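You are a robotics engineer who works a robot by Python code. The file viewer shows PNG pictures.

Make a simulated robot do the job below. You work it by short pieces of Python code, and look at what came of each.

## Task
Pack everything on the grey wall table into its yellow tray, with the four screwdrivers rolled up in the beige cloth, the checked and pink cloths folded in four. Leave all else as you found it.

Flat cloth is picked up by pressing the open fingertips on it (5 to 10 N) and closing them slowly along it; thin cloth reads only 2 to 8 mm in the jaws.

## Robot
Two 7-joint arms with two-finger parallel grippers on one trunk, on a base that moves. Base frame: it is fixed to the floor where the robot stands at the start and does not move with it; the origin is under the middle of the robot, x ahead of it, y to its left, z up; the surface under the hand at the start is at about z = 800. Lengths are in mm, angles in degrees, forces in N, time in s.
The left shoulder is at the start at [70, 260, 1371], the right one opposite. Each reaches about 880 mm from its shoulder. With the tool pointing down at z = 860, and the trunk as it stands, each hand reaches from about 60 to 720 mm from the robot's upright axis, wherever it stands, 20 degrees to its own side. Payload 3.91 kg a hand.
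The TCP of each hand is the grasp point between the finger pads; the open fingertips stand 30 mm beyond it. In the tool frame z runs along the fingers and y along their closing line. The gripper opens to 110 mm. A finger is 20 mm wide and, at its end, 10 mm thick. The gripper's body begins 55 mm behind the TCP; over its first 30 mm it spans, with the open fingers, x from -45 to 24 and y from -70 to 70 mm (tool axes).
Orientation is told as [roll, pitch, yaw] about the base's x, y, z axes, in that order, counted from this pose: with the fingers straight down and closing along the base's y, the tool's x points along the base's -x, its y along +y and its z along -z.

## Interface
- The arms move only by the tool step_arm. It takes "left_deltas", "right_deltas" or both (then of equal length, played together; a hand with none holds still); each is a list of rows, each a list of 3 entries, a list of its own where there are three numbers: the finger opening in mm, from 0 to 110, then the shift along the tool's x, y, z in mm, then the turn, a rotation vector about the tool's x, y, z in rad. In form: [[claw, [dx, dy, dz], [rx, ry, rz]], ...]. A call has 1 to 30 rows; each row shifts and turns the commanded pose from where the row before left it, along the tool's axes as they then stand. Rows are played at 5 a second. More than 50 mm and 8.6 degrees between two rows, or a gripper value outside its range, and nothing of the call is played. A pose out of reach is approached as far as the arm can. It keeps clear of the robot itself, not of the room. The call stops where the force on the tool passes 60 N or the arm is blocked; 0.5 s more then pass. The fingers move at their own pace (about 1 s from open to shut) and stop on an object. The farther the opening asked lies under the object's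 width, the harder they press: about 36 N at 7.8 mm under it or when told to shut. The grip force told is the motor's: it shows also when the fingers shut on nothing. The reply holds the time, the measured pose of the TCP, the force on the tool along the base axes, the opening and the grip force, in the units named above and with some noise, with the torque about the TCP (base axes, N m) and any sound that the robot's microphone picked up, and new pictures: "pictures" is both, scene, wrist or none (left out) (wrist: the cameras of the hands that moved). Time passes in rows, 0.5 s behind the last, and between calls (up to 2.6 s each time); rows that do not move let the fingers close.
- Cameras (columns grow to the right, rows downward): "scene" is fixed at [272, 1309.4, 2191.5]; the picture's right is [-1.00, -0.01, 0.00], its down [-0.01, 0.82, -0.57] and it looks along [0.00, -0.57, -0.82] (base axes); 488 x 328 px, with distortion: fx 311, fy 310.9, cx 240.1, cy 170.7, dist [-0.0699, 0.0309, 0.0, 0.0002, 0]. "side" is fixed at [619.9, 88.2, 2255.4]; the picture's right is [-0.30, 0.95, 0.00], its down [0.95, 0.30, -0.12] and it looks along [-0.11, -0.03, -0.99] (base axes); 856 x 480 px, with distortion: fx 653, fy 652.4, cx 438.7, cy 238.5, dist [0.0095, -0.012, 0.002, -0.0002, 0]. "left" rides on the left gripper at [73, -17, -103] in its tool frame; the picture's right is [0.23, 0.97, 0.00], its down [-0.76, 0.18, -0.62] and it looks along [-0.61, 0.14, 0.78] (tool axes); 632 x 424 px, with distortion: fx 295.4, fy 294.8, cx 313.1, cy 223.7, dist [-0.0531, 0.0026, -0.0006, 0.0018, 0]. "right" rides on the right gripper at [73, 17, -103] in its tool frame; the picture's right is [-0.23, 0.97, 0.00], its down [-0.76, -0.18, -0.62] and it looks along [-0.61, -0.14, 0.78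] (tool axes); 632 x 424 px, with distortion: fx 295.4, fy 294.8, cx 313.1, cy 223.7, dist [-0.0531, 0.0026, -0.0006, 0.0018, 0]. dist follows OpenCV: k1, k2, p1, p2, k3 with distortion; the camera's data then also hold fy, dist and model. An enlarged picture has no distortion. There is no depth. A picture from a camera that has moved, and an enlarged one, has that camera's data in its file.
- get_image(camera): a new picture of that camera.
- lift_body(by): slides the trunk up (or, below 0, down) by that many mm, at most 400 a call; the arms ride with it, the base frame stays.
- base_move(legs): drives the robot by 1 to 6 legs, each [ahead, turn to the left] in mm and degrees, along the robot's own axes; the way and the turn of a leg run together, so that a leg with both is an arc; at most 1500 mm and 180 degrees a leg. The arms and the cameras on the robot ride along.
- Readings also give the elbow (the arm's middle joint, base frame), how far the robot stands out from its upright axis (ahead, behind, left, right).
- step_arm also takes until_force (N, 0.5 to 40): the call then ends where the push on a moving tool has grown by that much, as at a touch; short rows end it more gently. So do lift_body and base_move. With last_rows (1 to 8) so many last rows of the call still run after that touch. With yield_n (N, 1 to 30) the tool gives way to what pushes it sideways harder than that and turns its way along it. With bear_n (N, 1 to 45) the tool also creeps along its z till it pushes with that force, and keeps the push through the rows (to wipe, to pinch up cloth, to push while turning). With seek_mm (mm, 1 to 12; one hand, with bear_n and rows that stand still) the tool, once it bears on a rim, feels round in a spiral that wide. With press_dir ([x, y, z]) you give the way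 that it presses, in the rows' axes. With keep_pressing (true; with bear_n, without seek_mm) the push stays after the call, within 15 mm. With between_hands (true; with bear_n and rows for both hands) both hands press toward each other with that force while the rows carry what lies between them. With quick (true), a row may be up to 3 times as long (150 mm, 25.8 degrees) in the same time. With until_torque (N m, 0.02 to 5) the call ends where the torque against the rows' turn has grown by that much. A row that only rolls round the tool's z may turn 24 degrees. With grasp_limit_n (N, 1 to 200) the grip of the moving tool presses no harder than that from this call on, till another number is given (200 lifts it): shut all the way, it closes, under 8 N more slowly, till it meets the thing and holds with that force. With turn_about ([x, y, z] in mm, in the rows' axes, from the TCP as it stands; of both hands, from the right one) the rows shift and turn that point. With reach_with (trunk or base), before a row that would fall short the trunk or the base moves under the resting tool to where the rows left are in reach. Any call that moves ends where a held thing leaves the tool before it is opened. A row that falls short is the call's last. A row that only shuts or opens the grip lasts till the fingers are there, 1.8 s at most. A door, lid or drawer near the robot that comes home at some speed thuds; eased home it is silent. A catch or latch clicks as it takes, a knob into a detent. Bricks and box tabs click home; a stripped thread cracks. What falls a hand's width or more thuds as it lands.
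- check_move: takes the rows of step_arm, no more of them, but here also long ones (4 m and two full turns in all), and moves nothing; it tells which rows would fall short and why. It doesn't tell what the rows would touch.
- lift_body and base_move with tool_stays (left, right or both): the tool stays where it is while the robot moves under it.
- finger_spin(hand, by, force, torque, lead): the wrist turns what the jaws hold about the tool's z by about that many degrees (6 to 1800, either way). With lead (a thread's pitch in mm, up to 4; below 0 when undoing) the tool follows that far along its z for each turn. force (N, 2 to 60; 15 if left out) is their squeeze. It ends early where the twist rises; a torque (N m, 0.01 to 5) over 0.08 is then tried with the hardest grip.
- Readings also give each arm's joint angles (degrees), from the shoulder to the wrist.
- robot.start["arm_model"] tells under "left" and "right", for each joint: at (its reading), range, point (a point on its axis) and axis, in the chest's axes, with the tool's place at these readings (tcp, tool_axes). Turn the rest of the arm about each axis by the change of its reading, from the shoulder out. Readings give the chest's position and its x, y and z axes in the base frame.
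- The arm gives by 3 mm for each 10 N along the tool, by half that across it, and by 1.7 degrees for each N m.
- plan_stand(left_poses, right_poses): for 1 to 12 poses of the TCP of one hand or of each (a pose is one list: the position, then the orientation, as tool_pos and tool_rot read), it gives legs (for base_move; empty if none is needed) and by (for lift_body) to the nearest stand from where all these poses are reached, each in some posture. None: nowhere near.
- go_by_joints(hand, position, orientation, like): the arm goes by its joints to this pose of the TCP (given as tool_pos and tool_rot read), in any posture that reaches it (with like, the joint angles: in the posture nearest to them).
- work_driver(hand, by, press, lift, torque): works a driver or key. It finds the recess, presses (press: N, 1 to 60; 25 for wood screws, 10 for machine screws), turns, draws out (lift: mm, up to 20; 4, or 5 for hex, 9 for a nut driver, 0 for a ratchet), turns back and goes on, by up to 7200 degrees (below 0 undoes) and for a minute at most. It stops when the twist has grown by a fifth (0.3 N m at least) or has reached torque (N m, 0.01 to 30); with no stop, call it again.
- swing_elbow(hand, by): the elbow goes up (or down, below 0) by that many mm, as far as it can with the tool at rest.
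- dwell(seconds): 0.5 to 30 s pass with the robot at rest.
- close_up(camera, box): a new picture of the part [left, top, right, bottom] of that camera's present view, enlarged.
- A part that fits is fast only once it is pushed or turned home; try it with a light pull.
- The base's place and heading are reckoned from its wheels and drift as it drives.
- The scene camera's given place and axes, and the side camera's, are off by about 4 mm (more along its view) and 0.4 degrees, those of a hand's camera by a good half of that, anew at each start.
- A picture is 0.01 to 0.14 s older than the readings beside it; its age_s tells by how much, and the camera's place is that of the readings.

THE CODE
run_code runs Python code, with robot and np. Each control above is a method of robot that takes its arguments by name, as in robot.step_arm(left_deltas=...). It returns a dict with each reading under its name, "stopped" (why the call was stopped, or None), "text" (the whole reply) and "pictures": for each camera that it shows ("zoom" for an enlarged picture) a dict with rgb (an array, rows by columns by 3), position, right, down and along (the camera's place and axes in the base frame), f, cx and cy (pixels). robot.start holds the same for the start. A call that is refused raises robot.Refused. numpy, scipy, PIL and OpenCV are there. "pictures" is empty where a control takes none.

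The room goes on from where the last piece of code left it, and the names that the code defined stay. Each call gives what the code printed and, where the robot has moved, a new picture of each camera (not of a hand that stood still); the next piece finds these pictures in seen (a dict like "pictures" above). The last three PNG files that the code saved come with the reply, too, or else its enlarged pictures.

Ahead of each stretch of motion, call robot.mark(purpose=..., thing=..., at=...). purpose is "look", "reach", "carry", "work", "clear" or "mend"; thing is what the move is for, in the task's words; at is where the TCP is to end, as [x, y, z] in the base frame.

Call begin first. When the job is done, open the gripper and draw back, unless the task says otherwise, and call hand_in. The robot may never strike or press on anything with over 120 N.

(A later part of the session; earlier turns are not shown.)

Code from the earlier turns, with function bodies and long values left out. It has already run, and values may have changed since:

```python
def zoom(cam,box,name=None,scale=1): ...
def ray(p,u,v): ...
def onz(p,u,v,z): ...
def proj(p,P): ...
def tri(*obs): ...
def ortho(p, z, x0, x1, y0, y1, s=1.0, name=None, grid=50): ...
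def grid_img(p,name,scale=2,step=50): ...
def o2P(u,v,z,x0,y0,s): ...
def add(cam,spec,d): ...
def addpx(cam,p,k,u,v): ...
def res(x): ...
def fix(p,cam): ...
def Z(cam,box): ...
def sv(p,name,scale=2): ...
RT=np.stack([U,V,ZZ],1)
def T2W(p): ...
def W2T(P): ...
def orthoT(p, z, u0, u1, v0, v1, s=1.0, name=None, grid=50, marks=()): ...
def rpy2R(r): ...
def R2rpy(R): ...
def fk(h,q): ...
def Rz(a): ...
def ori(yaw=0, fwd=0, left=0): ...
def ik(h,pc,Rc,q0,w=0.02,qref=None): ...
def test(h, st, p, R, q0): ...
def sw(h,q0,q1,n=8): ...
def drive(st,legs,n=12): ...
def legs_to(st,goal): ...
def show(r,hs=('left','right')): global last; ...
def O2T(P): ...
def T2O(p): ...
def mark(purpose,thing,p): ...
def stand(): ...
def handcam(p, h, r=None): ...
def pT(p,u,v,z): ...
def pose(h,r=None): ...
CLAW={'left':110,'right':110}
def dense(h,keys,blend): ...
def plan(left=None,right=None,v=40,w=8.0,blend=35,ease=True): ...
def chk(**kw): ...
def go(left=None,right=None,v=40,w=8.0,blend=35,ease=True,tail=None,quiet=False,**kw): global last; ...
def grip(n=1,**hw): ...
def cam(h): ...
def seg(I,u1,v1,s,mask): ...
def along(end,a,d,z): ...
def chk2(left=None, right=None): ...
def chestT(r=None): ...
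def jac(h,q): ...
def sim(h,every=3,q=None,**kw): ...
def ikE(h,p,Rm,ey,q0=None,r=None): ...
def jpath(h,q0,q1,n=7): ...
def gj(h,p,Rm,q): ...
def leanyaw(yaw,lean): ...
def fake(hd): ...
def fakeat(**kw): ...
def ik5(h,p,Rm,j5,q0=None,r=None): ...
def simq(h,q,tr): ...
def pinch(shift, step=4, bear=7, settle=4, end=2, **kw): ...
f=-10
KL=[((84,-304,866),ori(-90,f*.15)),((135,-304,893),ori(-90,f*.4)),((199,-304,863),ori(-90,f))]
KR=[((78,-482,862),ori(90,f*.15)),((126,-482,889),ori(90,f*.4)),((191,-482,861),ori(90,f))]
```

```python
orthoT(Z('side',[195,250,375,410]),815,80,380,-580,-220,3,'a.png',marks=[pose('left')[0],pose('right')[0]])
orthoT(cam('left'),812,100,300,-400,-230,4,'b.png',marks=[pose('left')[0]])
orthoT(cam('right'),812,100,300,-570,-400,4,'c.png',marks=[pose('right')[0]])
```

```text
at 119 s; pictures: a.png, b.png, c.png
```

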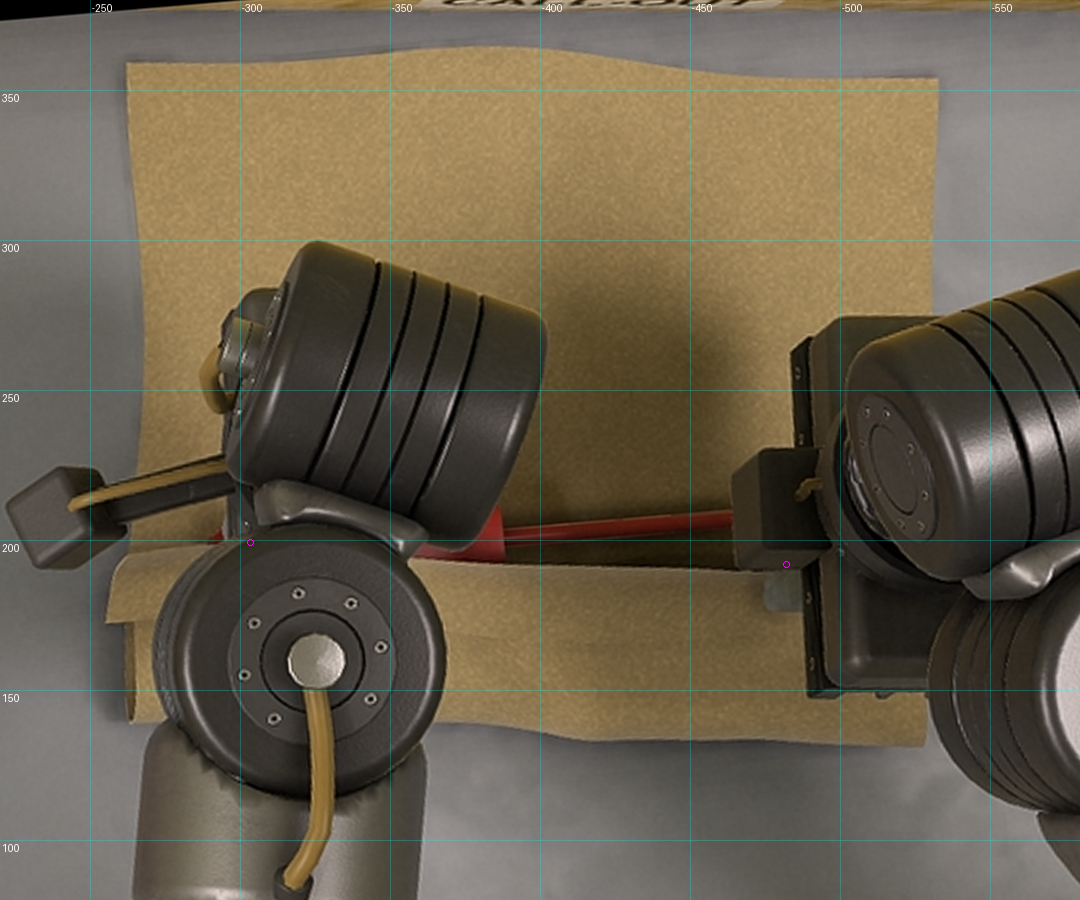

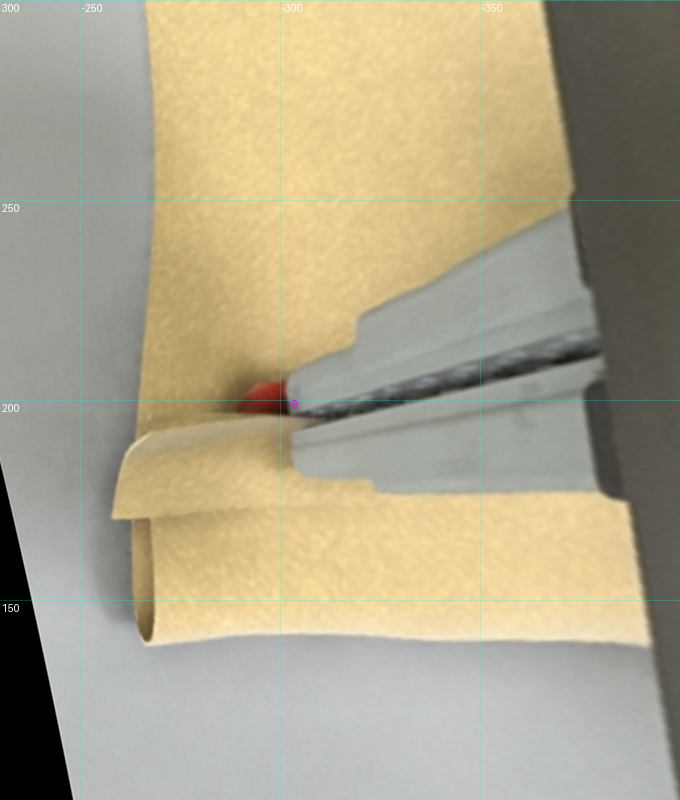

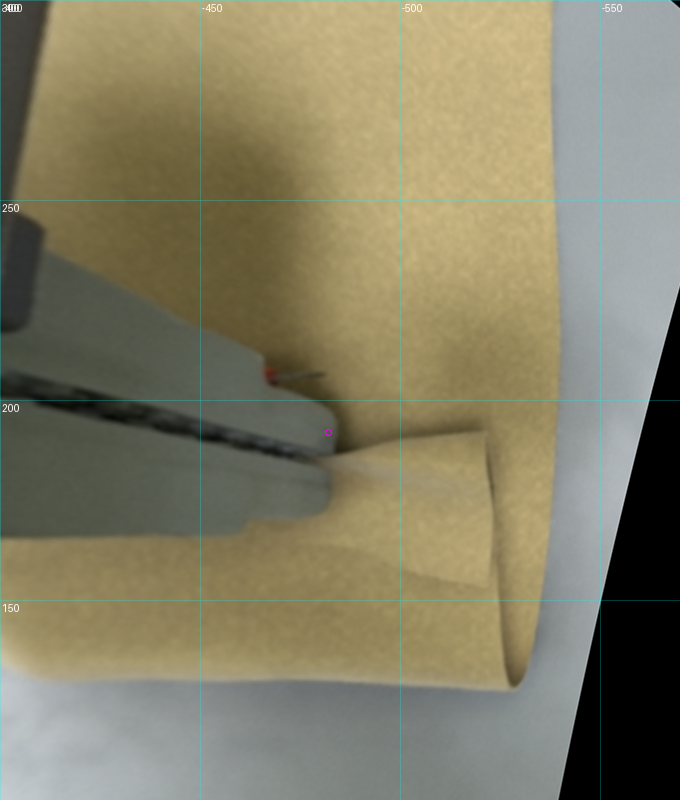

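```python
KL=[((209,-304,860),ori(-90,-4),0),((211,-304,859),ori(-90,-3),16),((262,-304,857),ori(-90,4),20),((290,-306,885),ori(-90,4),36)]
KR=[((203,-484,858),ori(90,-3),0),((205,-484,857),ori(90,-2),16),((258,-486,854),ori(90,6),20),((286,-488,885),ori(90,6),36)]
sim('right',left=KL,right=KR,v=[7,2,12,20]);chk(left=KL,right=KR,v=[7,2,12,20],blend=0)
```

```text
0 [ 192. -482.  858.] [  10.   -8.  -27.   80.   18. -101.  -70.] elb chest [ 164. -192. -361.] T [ -33. -650. 1063.]
3 [ 204. -484.  858.] [ 10.  -6. -31.  82.  19. -96. -68.] elb chest [ 159. -207. -365.] T [ -36. -666. 1059.]
6 [ 209. -484.  857.] [ 10.  -6. -30.  82.  18. -95. -68.] elb chest [ 162. -207. -364.] T [ -33. -665. 1060.]
9 [ 231. -485.  856.] [ 12.  -5. -31.  80.  18. -91. -67.] elb chest [ 171. -210. -362.] T [ -23. -667. 1062.]
12 [ 268. -487.  865.] [ 15.  -5. -30.  78.  18. -88. -68.] elb chest [ 192. -213. -356.] T [  -3. -666. 1068.]
14 [ 286. -488.  885.] [ 17.  -5. -29.  78.  18. -91. -68.] elb chest [ 207. -212. -351.] T [  12. -663. 1074.]
rows 11
every row is in reach
at 119 s; pictures: scene, side
```

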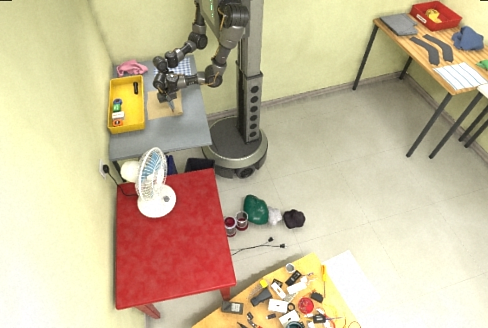

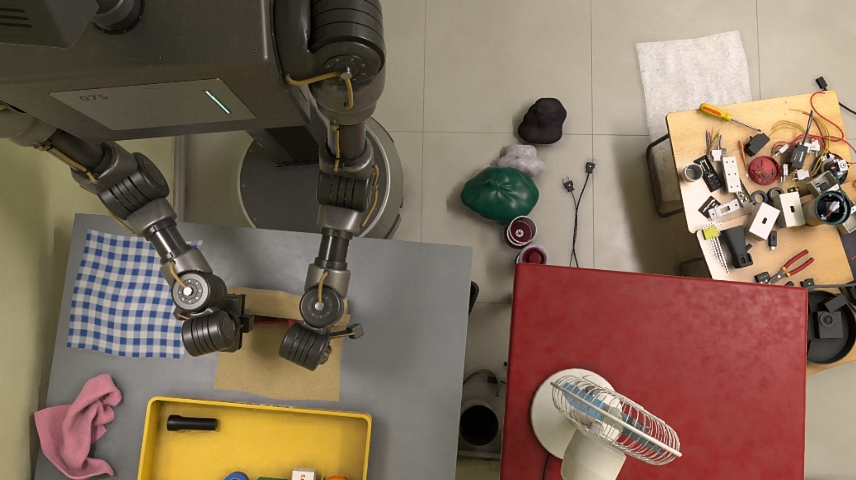

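```python
mark('work','beige cloth',(260,-395,857))
go(left=[((210,-304,860.5),ori(-90,-4),0)],right=[((205,-484,858),ori(90,-3),0)],v=6,quiet=True)
grip(left=16,right=16)
r=go(left=[((258,-304,859),ori(-90,3),18),((285,-306,882),ori(-90,4),30)],right=[((255,-486,855),ori(90,5),18),((282,-488,882),ori(90,6),30)],v=[12,18],blend=10)
sv(Z('scene',[130,70,220,130]),'a.png',2)
orthoT(Z('side',[195,250,375,410]),815,80,380,-580,-220,3,'b.png')
```

```text
rows 4 err {'left': array([-0.2,  0.1, -0.3]), 'right': array([ 0.6,  0. , -0.1])}
t 120.7 stopped None base [344.2, -415.8, 22.2] chestz 1424.5
  left T [ 209.9 -303.9  860.1] rot [-4.4, -0.1, -77.1] F [0.5, 0.1, -0.1] w 16.0 g 0.2 elb [ -80. -250. 1067.] q [ 13.  -6. -15.  78. -13. -97. -70.]
  right T [ 205.5 -485.1  857.7] rot [3.1, 0.0, 102.6] F [0.0, -0.2, -0.1] w 15.6 g 0.0 elb [ -34. -665. 1060.] q [ 10.  -6. -30.  82.  18. -96. -68.]
  > left joints allow a turn about the tool's z of: [160.0, -170.0]
  > right joints allow a turn about the tool's z of: [80.0, -150.0]
t 123.1 stopped None base [344.2, -415.8, 22.2] chestz 1424.5
  left T [ 284.9 -306.1  881.9] rot [4.0, 0.3, -77.5] F [0.2, 0.2, -0.3] w 30.6 g 0.2 elb [ -31. -242. 1087.] q [ 22.  -6. -18.  70. -13. -89. -68.]
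  right T [ 282.4 -487.1  882. ] rot [-5.8, 0.1, 102.6] F [0.4, 0.0, -0.1] w 30.9 g 0.1 elb [  10. -664. 1073.] q [ 17.  -5. -29.  78.  16. -91. -67.]
  > left joints allow a turn about the tool's z of: [240.0, -70.0]
  > right joints allow a turn about the tool's z of: [50.0, -270.0]
  rows 8 err {'left': array([-0.1, -0.1, -0.1]), 'right': array([0.4, 0.9, 0. ])}
at 123 s; pictures: scene, right, left, side, a.png, b.png
```

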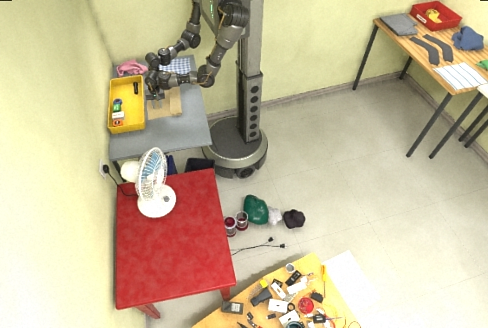

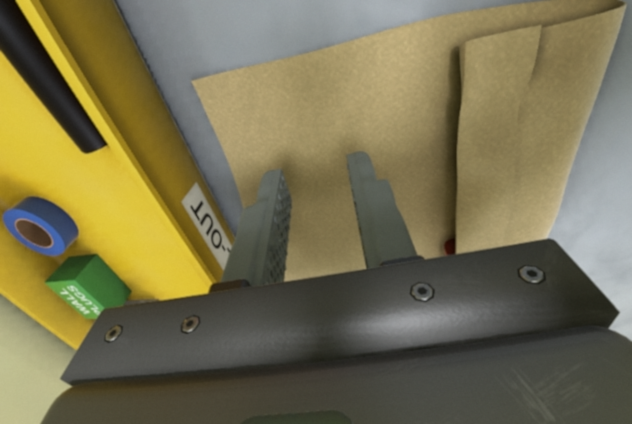

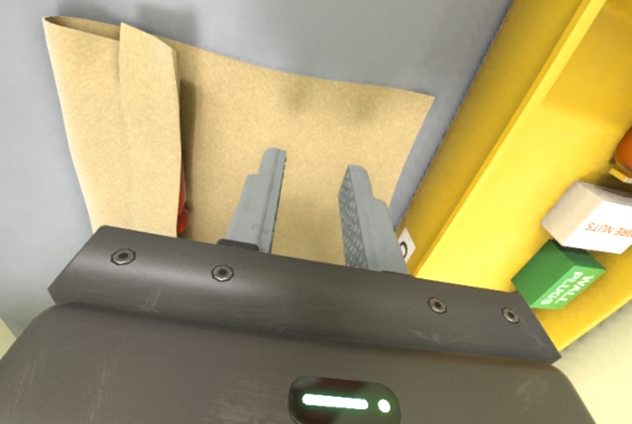

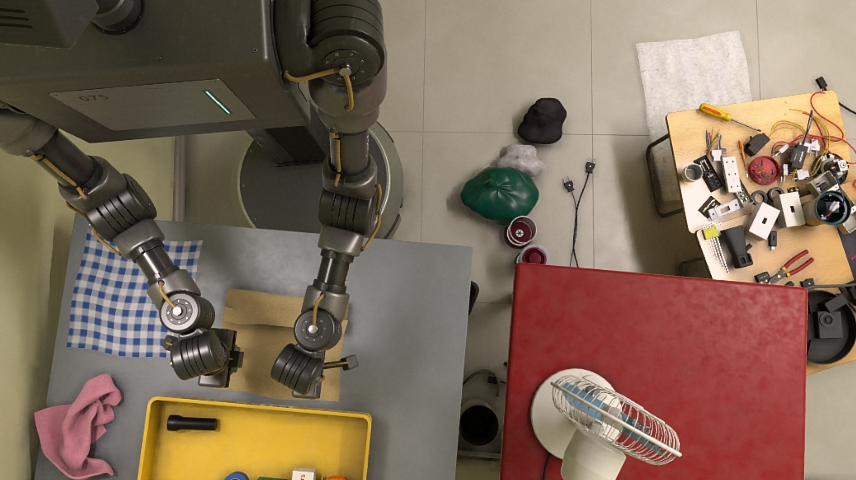

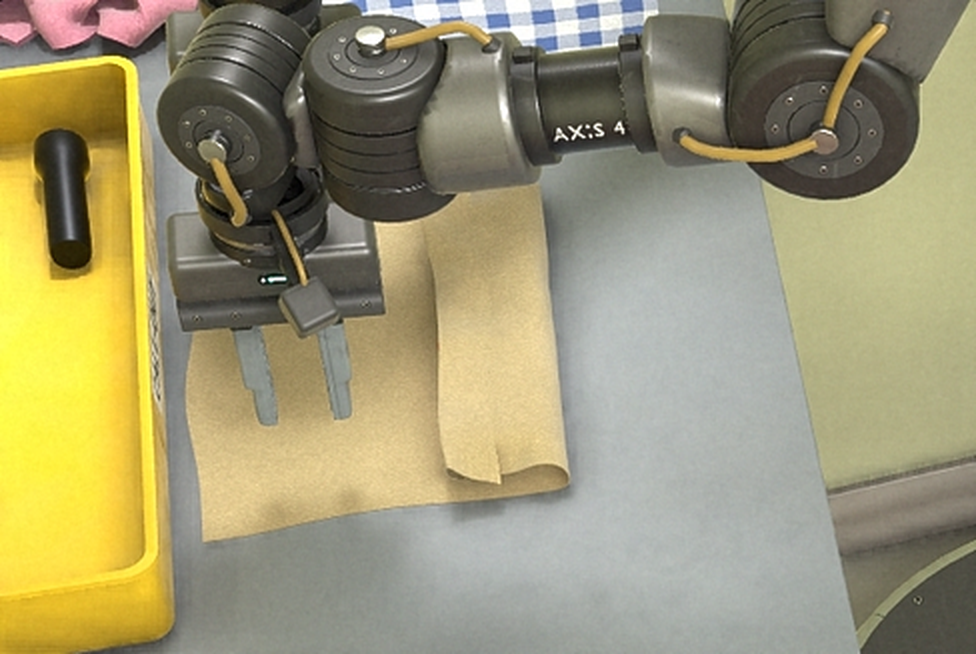

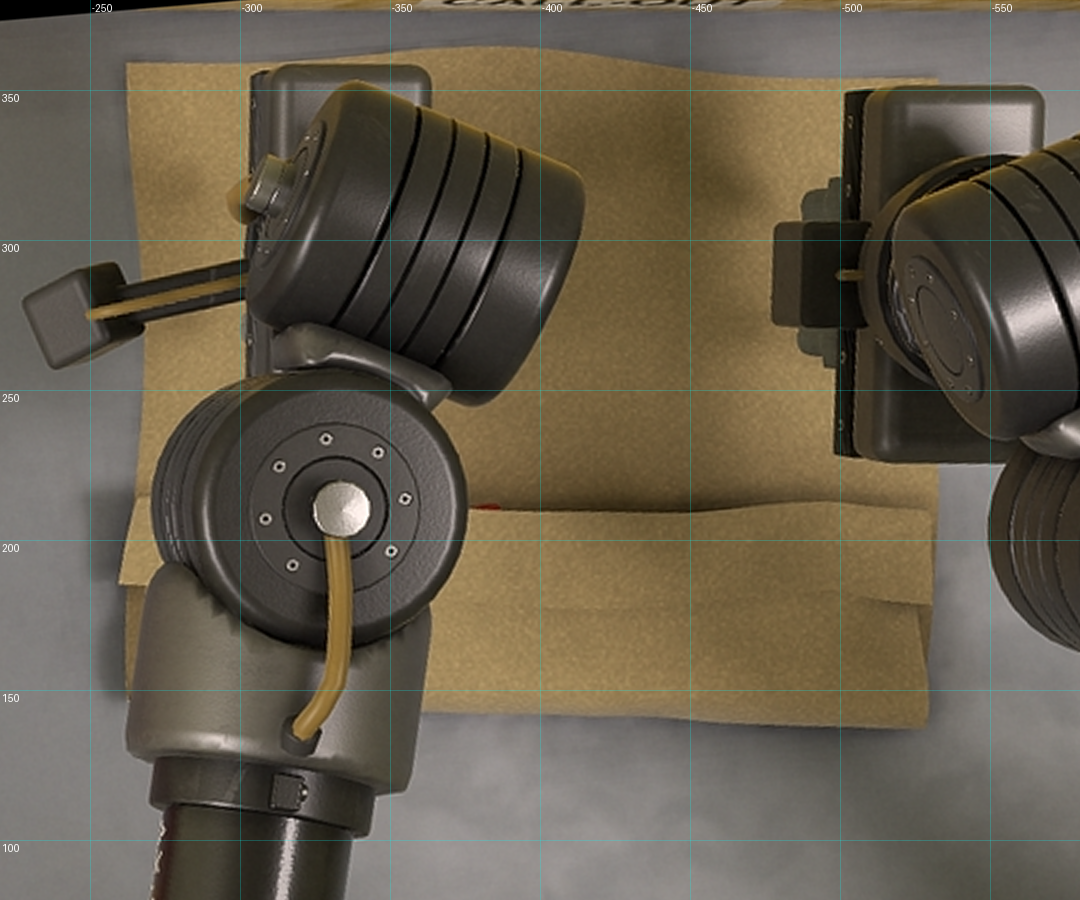

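```python
Lp=cam('left');Rp=cam('right')
pp,RR=pose('left')
def intool(p,h,u,v,x=10):
    pp,RR=pose(h);o,d=ray(p,u,v);o=RR.T@(W2T(o)-pp);d=RR.T@(RT.T@d);return (o+d*(x-o[0])/d[0]).round(1)
for uv in [(284,150),(264,150),(258,174),(247,175),(226,240),(270,250)]: print(uv,intool(Lp,'left',*uv))
orthoT(Lp,801,120,400,-420,-240,3.5,'a.png',marks=[pose('left')[0]])
orthoT(Rp,801,120,400,-560,-380,3.5,'b.png',marks=[pose('right')[0]])
print('rim',pT(Lp,414,277,860),pT(Lp,590,3,860))
```

```text
(284, 150) [ 10.  -15.7  29.8]
(264, 150) [ 10.  -24.9  25.3]
(258, 174) [ 10.  -24.3   2.7]
(247, 175) [ 10.  -28.3   0.2]
(226, 240) [ 10.  -27.7 -38.5]
(270, 250) [ 10.  -14.4 -39.6]
rim [ 370.5 -365.   860. ] [ 371.8 -209.3  860. ]
at 123 s; pictures: a.png, b.png
```

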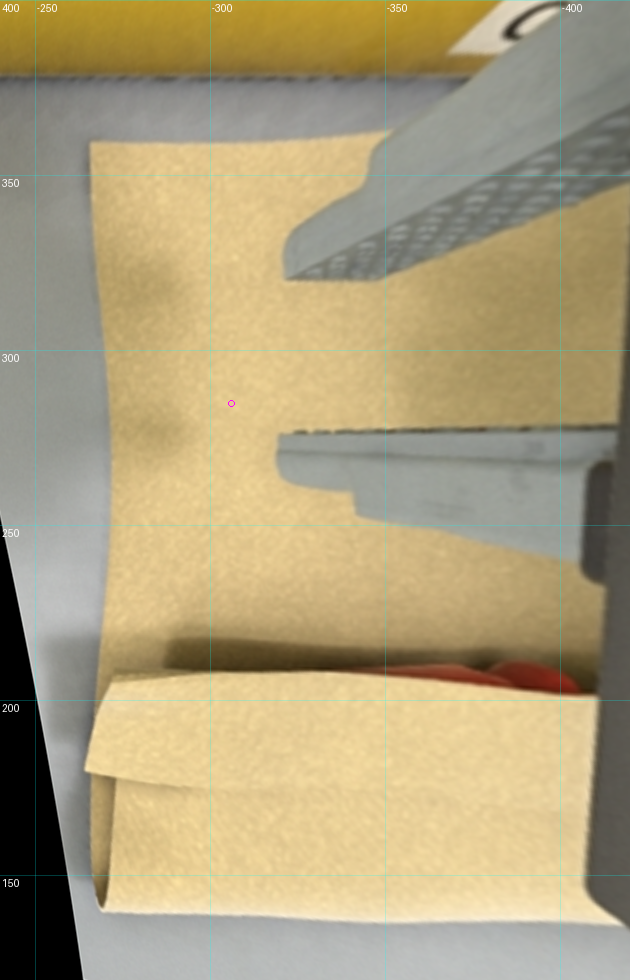

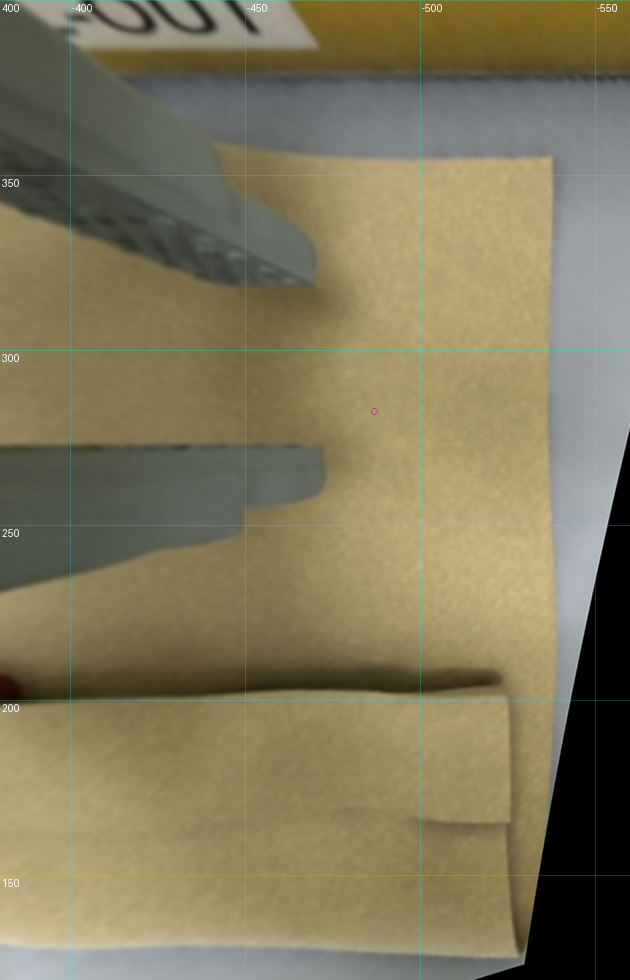

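```python
PL=np.array([339.5,-308,834.5]);PR=np.array([335,-490,834.5])
KL=[(PL+[-2,0,22],ori(-90),28),(PL,ori(-90),28)];KR=[(PR+[-2,0,22],ori(90),28),(PR,ori(90),28)]
def flap2(v,yaw,du):
    tips=[((305,850),4),((250,892),8),((185,895),13),((138,858),18),((121,822),22),((122,809),22)]
    return [(np.array([t[0]+du,v,t[1]])-30*ori(yaw,f)[:,2],ori(yaw,f)) for t,f in tips]
chk(left=KL+flap2(-308,-90,0),right=KR+flap2(-490,90,-2),v=20)
mark('reach','beige cloth',(337,-399,832))
r=go(left=KL,right=KR,v=[22,10],blend=12)
```

```text
rows 20
every row is in reach
t 124.8 stopped None base [344.2, -415.8, 22.2] chestz 1424.5
  left T [ 339.4 -307.9  834.6] rot [0.3, -0.1, -77.2] F [0.4, 0.1, -0.1] w 27.5 g 0.1 elb [  62. -253. 1155.] q [ 39. -10. -18.  31. -10. -70. -71.]
  right T [ 334.9 -490.3  834.8] rot [-0.1, 0.2, 102.7] F [0.3, -0.1, 0.2] w 27.9 g 0.0 elb [  67. -624. 1110.] q [ 28. -10. -16.  51.  10. -80. -71.]
  > left joints allow a turn about the tool's z of: [130.0, -50.0]
  > right joints allow a turn about the tool's z of: [0.0, -250.0]
  rows 6 err {'left': array([-0.1,  0.1,  0.1]), 'right': array([-0.1, -0.3,  0.3])}
at 125 s; pictures: scene, right, left, side
```

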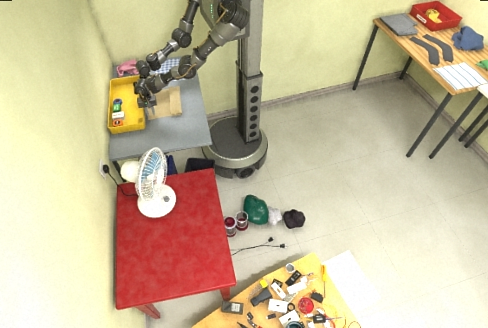

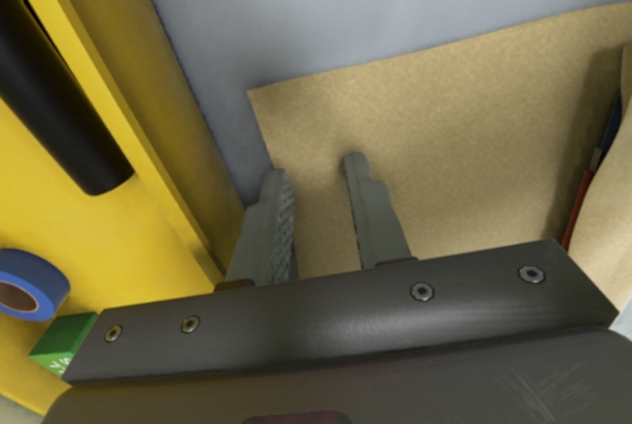

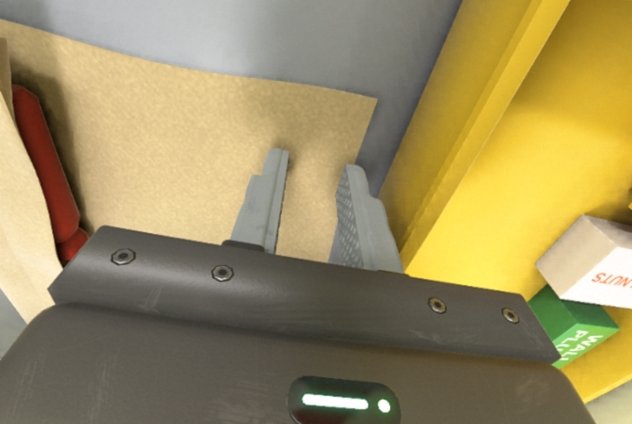

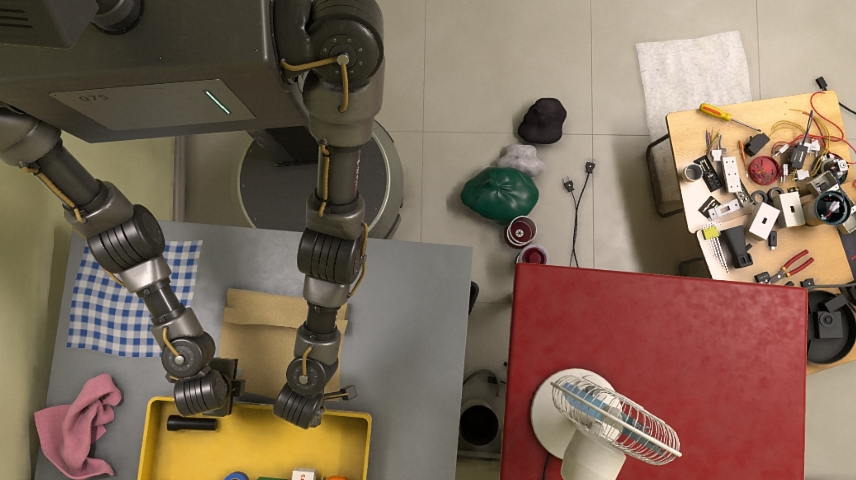

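```python
mark('work','beige cloth',(324,-399,831))
r=pinch({'left':(-13,0,0),'right':(-13,0,0)},step=4.7)
sv(Z('left',[190,50,430,230]),'a.png',1.2);sv(Z('right',[190,50,430,230]),'b.png',1.2)
```

```text
t 127.4 stopped None base [344.2, -415.8, 22.2] chestz 1424.6
  left T [ 328.1 -309.   830.8] rot [0.7, -0.1, -77.4] F [1.5, 0.0, 8.4] w 1.7 g 36.4 elb [  46. -250. 1140.] q [ 36.  -9. -18.  37. -11. -72. -70.]
  right T [ 322.5 -489.7  831.7] rot [-0.7, -0.2, 102.8] F [1.4, 0.7, 5.1] w 1.7 g 36.0 elb [  54. -627. 1101.] q [ 25. -10. -17.  54.  10. -80. -71.]
  > left joints allow a turn about the tool's z of: [140.0, -50.0]
  > right joints allow a turn about the tool's z of: [0.0, -250.0]
at 127 s; pictures: scene, right, left, side, a.png, b.png
```

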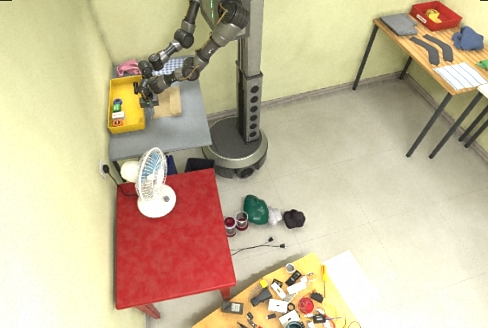

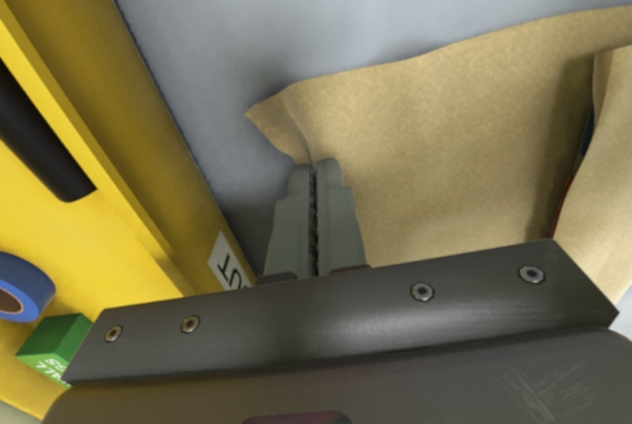

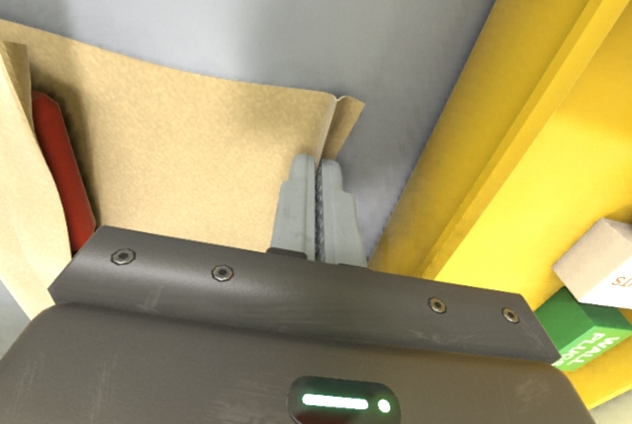

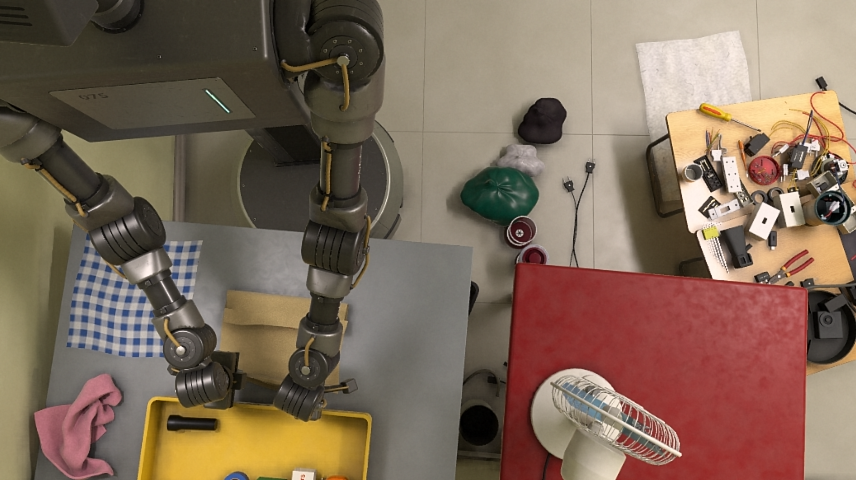

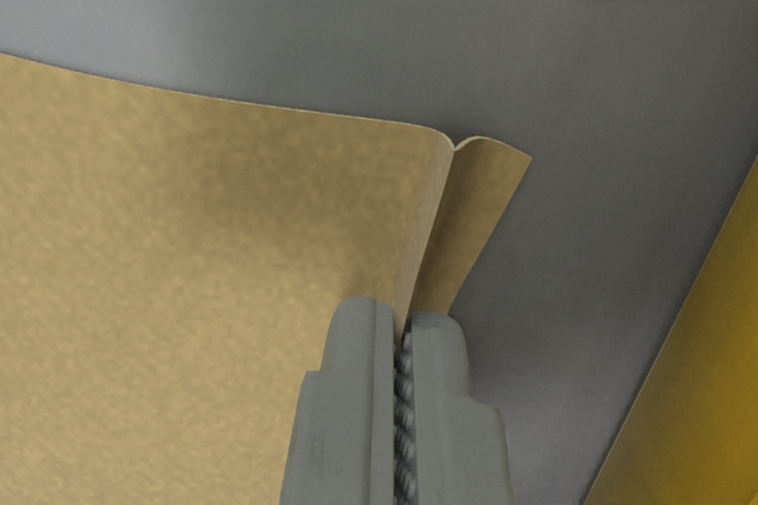

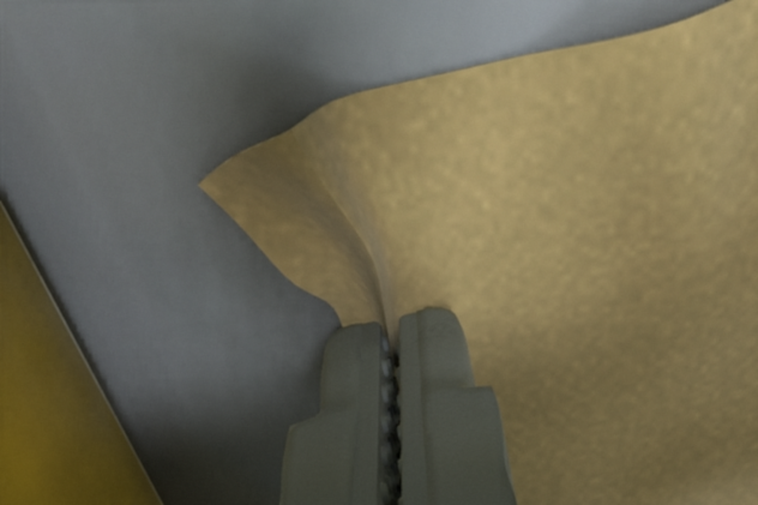

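```python
def flap2(v,yaw,du):
    tips=[((308,850),4),((250,898),8),((185,902),13),((136,864),18),((119,828),22),((120,813),22)]
    return [(np.array([t[0]+du,v,t[1]])-30*ori(yaw,f)[:,2],ori(yaw,f)) for t,f in tips]
KL=flap2(-308,-90,0);KR=flap2(-489,90,0)
mark('work','beige cloth',(109,-399,841))
r=go(left=KL,right=KR,v=[22,25,25,22,16,10],blend=30)
sv(Z('scene',[140,75,215,125]),'a.png',2)
orthoT(Z('side',[195,240,375,360]),815,50,280,-580,-220,3,'b.png',marks=[pose('left')[0],pose('right')[0]])
```

```text
t 131.3 stopped None base [344.2, -415.8, 22.2] chestz 1424.5
  left T [ 107.  -307.5  839.3] rot [21.4, -0.2, -77.0] F [-0.1, -0.5, 0.0] w 1.7 g 35.8 elb [-180.  -91. 1069.] q [  5.  23. -56. 103.  -2. -71. -38.]
  right T [ 107.6 -489.7  839.3] rot [-21.2, 0.0, 102.7] F [0.4, 0.0, 0.1] w 1.7 g 35.6 elb [  13. -791. 1072.] q [ 18.  17. -84.  98.  20. -84. -16.]
  > left joints allow a turn about the tool's z of: [250.0, -130.0]
  > right joints allow a turn about the tool's z of: [190.0, -300.0]
  rows 17 err {'left': array([-1.7,  0.5, -1.5]), 'right': array([-1.1, -0.7, -1.5])}
at 131 s; pictures: scene, right, left, side, a.png, b.png
```

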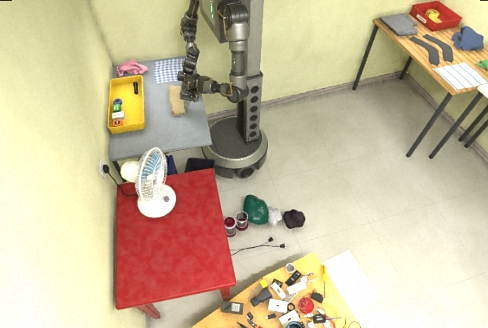

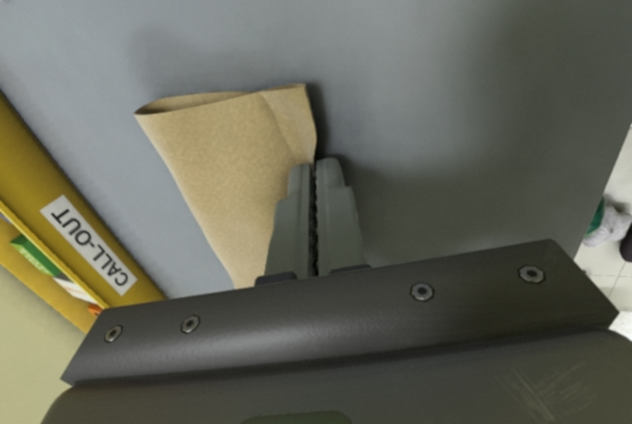

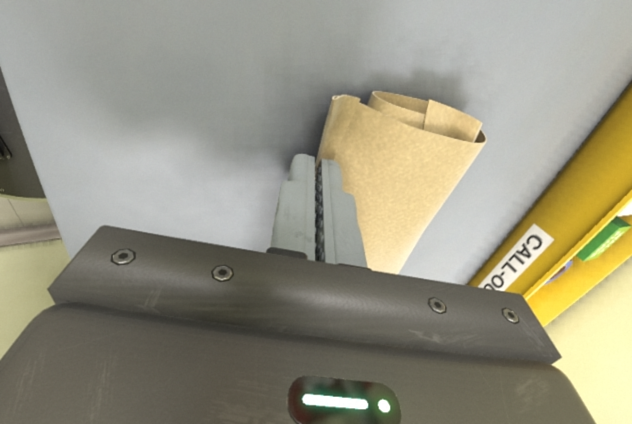

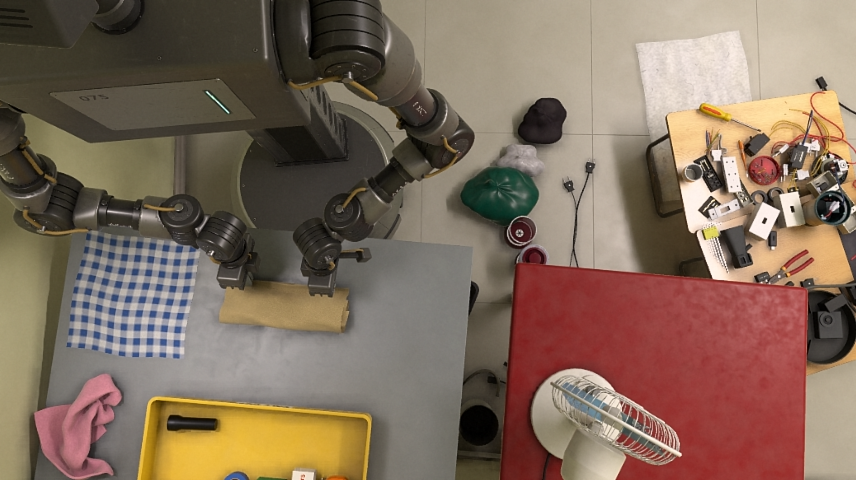

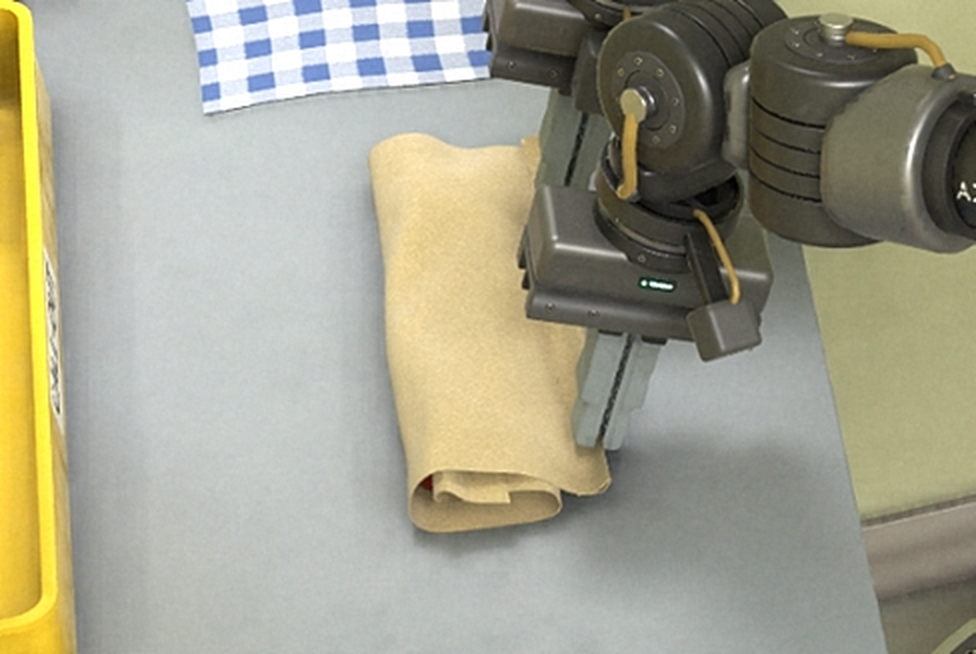

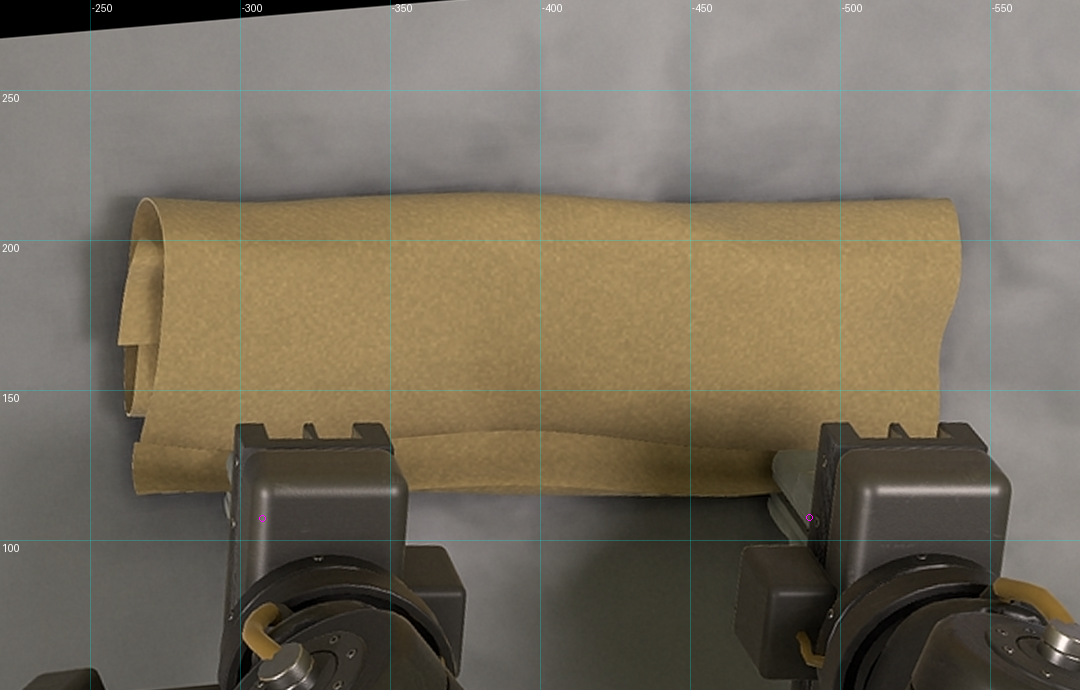

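```python
def tip(t,Rm): return (np.array(t,float)-30*Rm[:,2],Rm)
mark('work','beige cloth',(95,-399,832))
go(left=[tip((119,-308,806),ori(-90,-3))],right=[tip((119,-489,806),ori(90,-3))],w=7,quiet=True)
def stroke(shift,claw,bear,n,settle=3):
    a={}
    for h,s in shift.items():
        d=(pose(h)[1].T@np.array(s,float)/n).round(3).tolist()
        a[h+'_deltas']=[[claw,[0,0,0],[0,0,0]]]*settle+[[claw,d,[0,0,0]]]*n;CLAW[h]=claw
    return show(robot.step_arm(bear_n=bear,**a),tuple(shift))
r=stroke({'left':(-25,0,0),'right':(-25,0,0)},7,3,5)
sv(Z('scene',[140,75,215,125]),'a.png',2)
```

```text
rows 5 err {'left': array([-0.1, -0.2,  0.4]), 'right': array([-0.1,  0.2,  0.2])}
t 139.7 stopped None base [344.2, -415.8, 22.2] chestz 1424.5
  left T [  95.5 -307.8  832. ] rot [-2.6, 0.1, -77.6] F [0.7, 0.2, 0.6] w 6.5 g 0.2 elb [-189. -238. 1046.] q [ -3.  -2. -16.  94. -30. -94. -54.]
  right T [  95.2 -489.   832.4] rot [2.5, 0.2, 102.8] F [1.5, 0.2, 3.1] w 6.5 g 0.6 elb [-109. -713. 1045.] q [ -3.   0. -37.  94.   2. -93. -45.]
  > left joints allow a turn about the tool's z of: [160.0, -310.0]
  > right joints allow a turn about the tool's z of: [280.0, -190.0]
at 140 s; pictures: scene, right, left, side, a.png
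```

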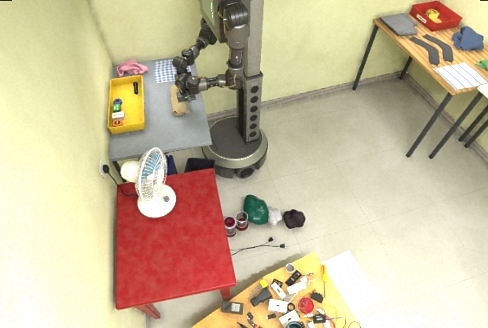

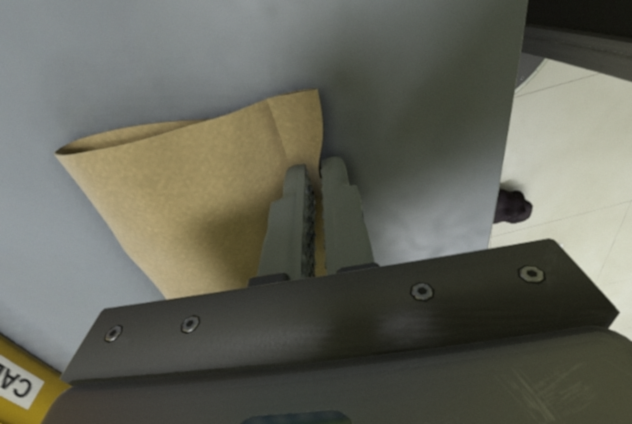

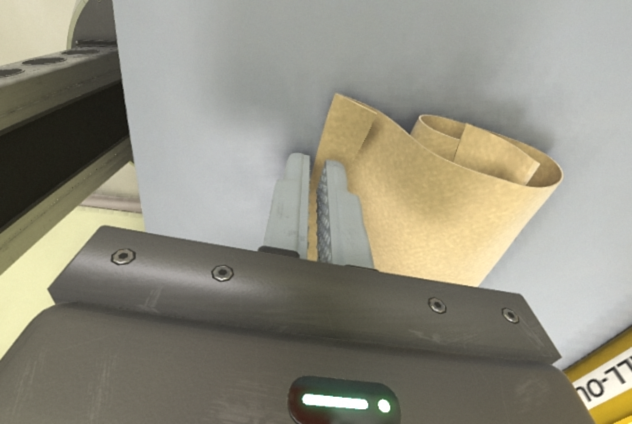

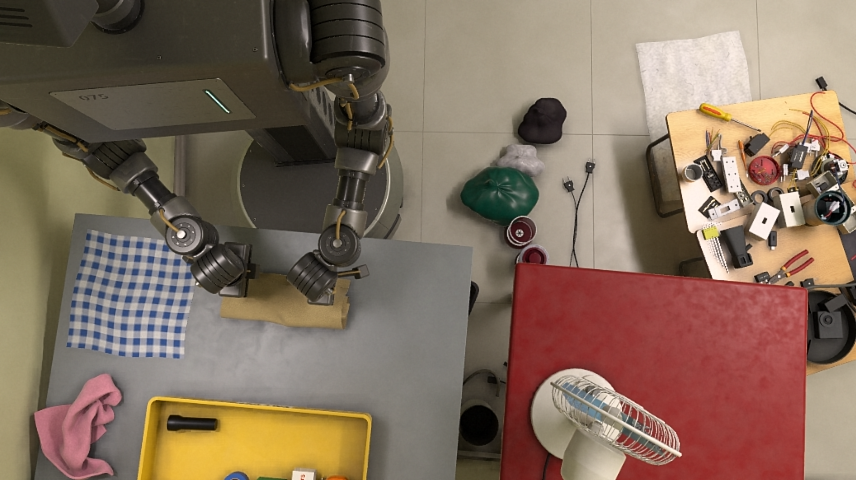

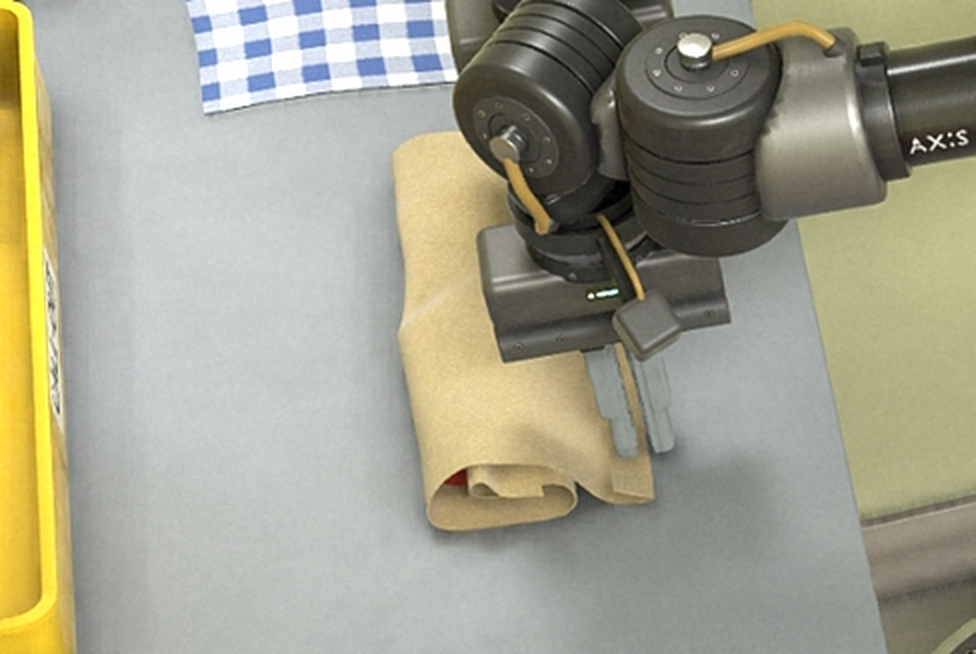

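```python
orthoT(Z('side',[195,240,375,360]),813,50,280,-580,-220,3,'a.png',marks=[pose('left')[0],pose('right')[0]])
orthoT(cam('left'),812,60,240,-400,-240,4,'b.png',marks=[pose('left')[0]])
orthoT(cam('right'),812,60,240,-560,-400,4,'c.png',marks=[pose('right')[0]])
```

```text
at 140 s; pictures: a.png, b.png, c.png
```

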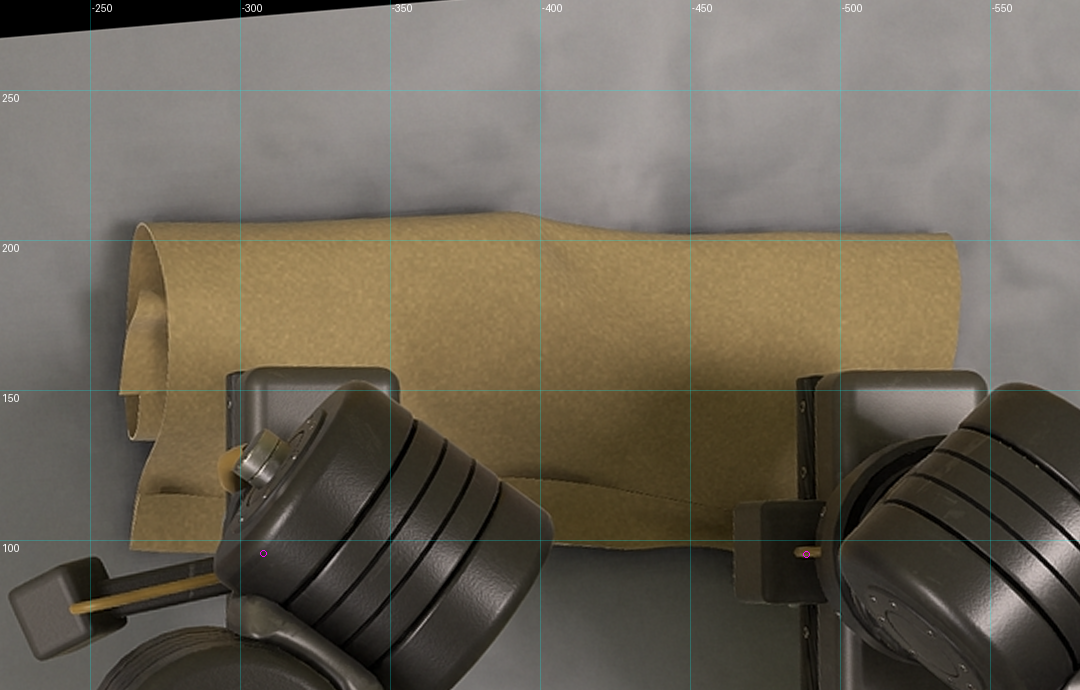

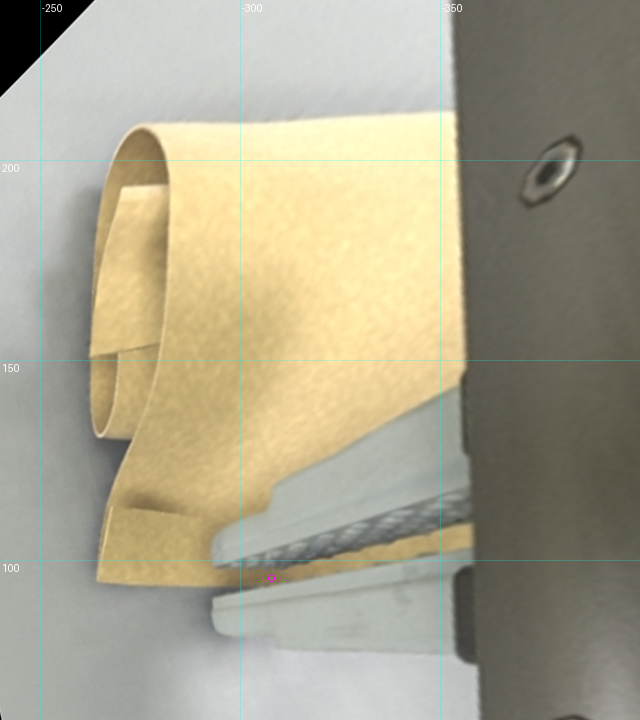

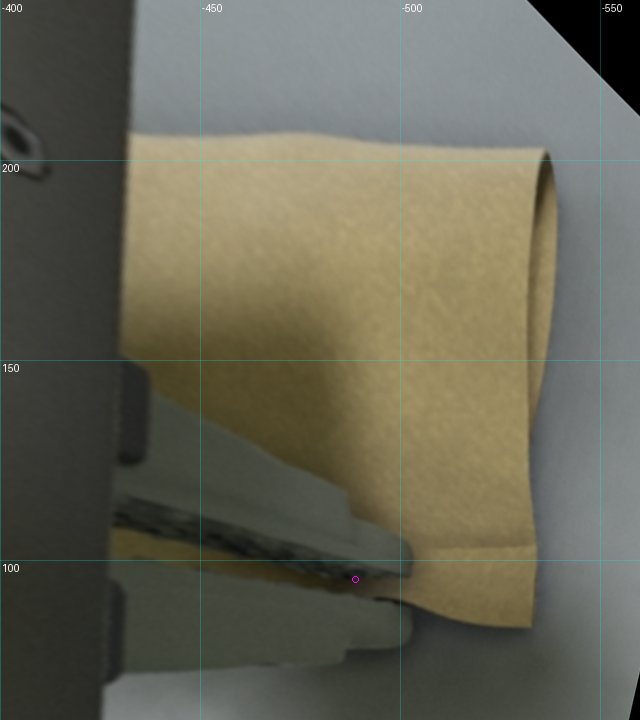

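```python
GL=np.array([168,-318,835.5]);GR=np.array([166,-486,835.5])
KL=[((100,-309,868),ori(-90),30),(GL+[0,0,36],ori(-90),96),(GL,ori(-90),96)]
KR=[((100,-489,868),ori(90),30),(GR+[0,0,36],ori(90),96),(GR,ori(90),96)]
chk(left=KL,right=KR,v=[20,20,14],blend=12)
mark('reach','beige cloth roll',(167,-402,835))
r=go(left=KL,right=KR,v=[20,18,14],blend=12)
sv(Z('scene',[140,75,215,125]),'a.png',2)
```

```text
rows 9
every row is in reach
t 142.0 stopped None base [344.2, -415.8, 22.2] chestz 1424.5
  left T [ 168.3 -318.1  834.6] rot [-0.3, -0.1, -77.3] F [0.1, 0.1, -0.2] w 95.5 g 0.0 elb [-122. -236. 1054.] q [  7.  -3. -18.  82. -28. -91. -53.]
  right T [ 166.4 -485.8  835.1] rot [0.4, 0.1, 102.8] F [0.2, 0.1, -0.2] w 96.2 g 0.1 elb [ -66. -689. 1051.] q [  4.  -3. -31.  86.   0. -91. -49.]
  > left joints allow a turn about the tool's z of: [250.0, -190.0]
  > right joints allow a turn about the tool's z of: [130.0, -270.0]
  rows 9 err {'left': array([ 0.3, -0.1, -0.9]), 'right': array([ 0.4,  0.2, -0.4])}
at 142 s; pictures: scene, right, left, side, a.png
```

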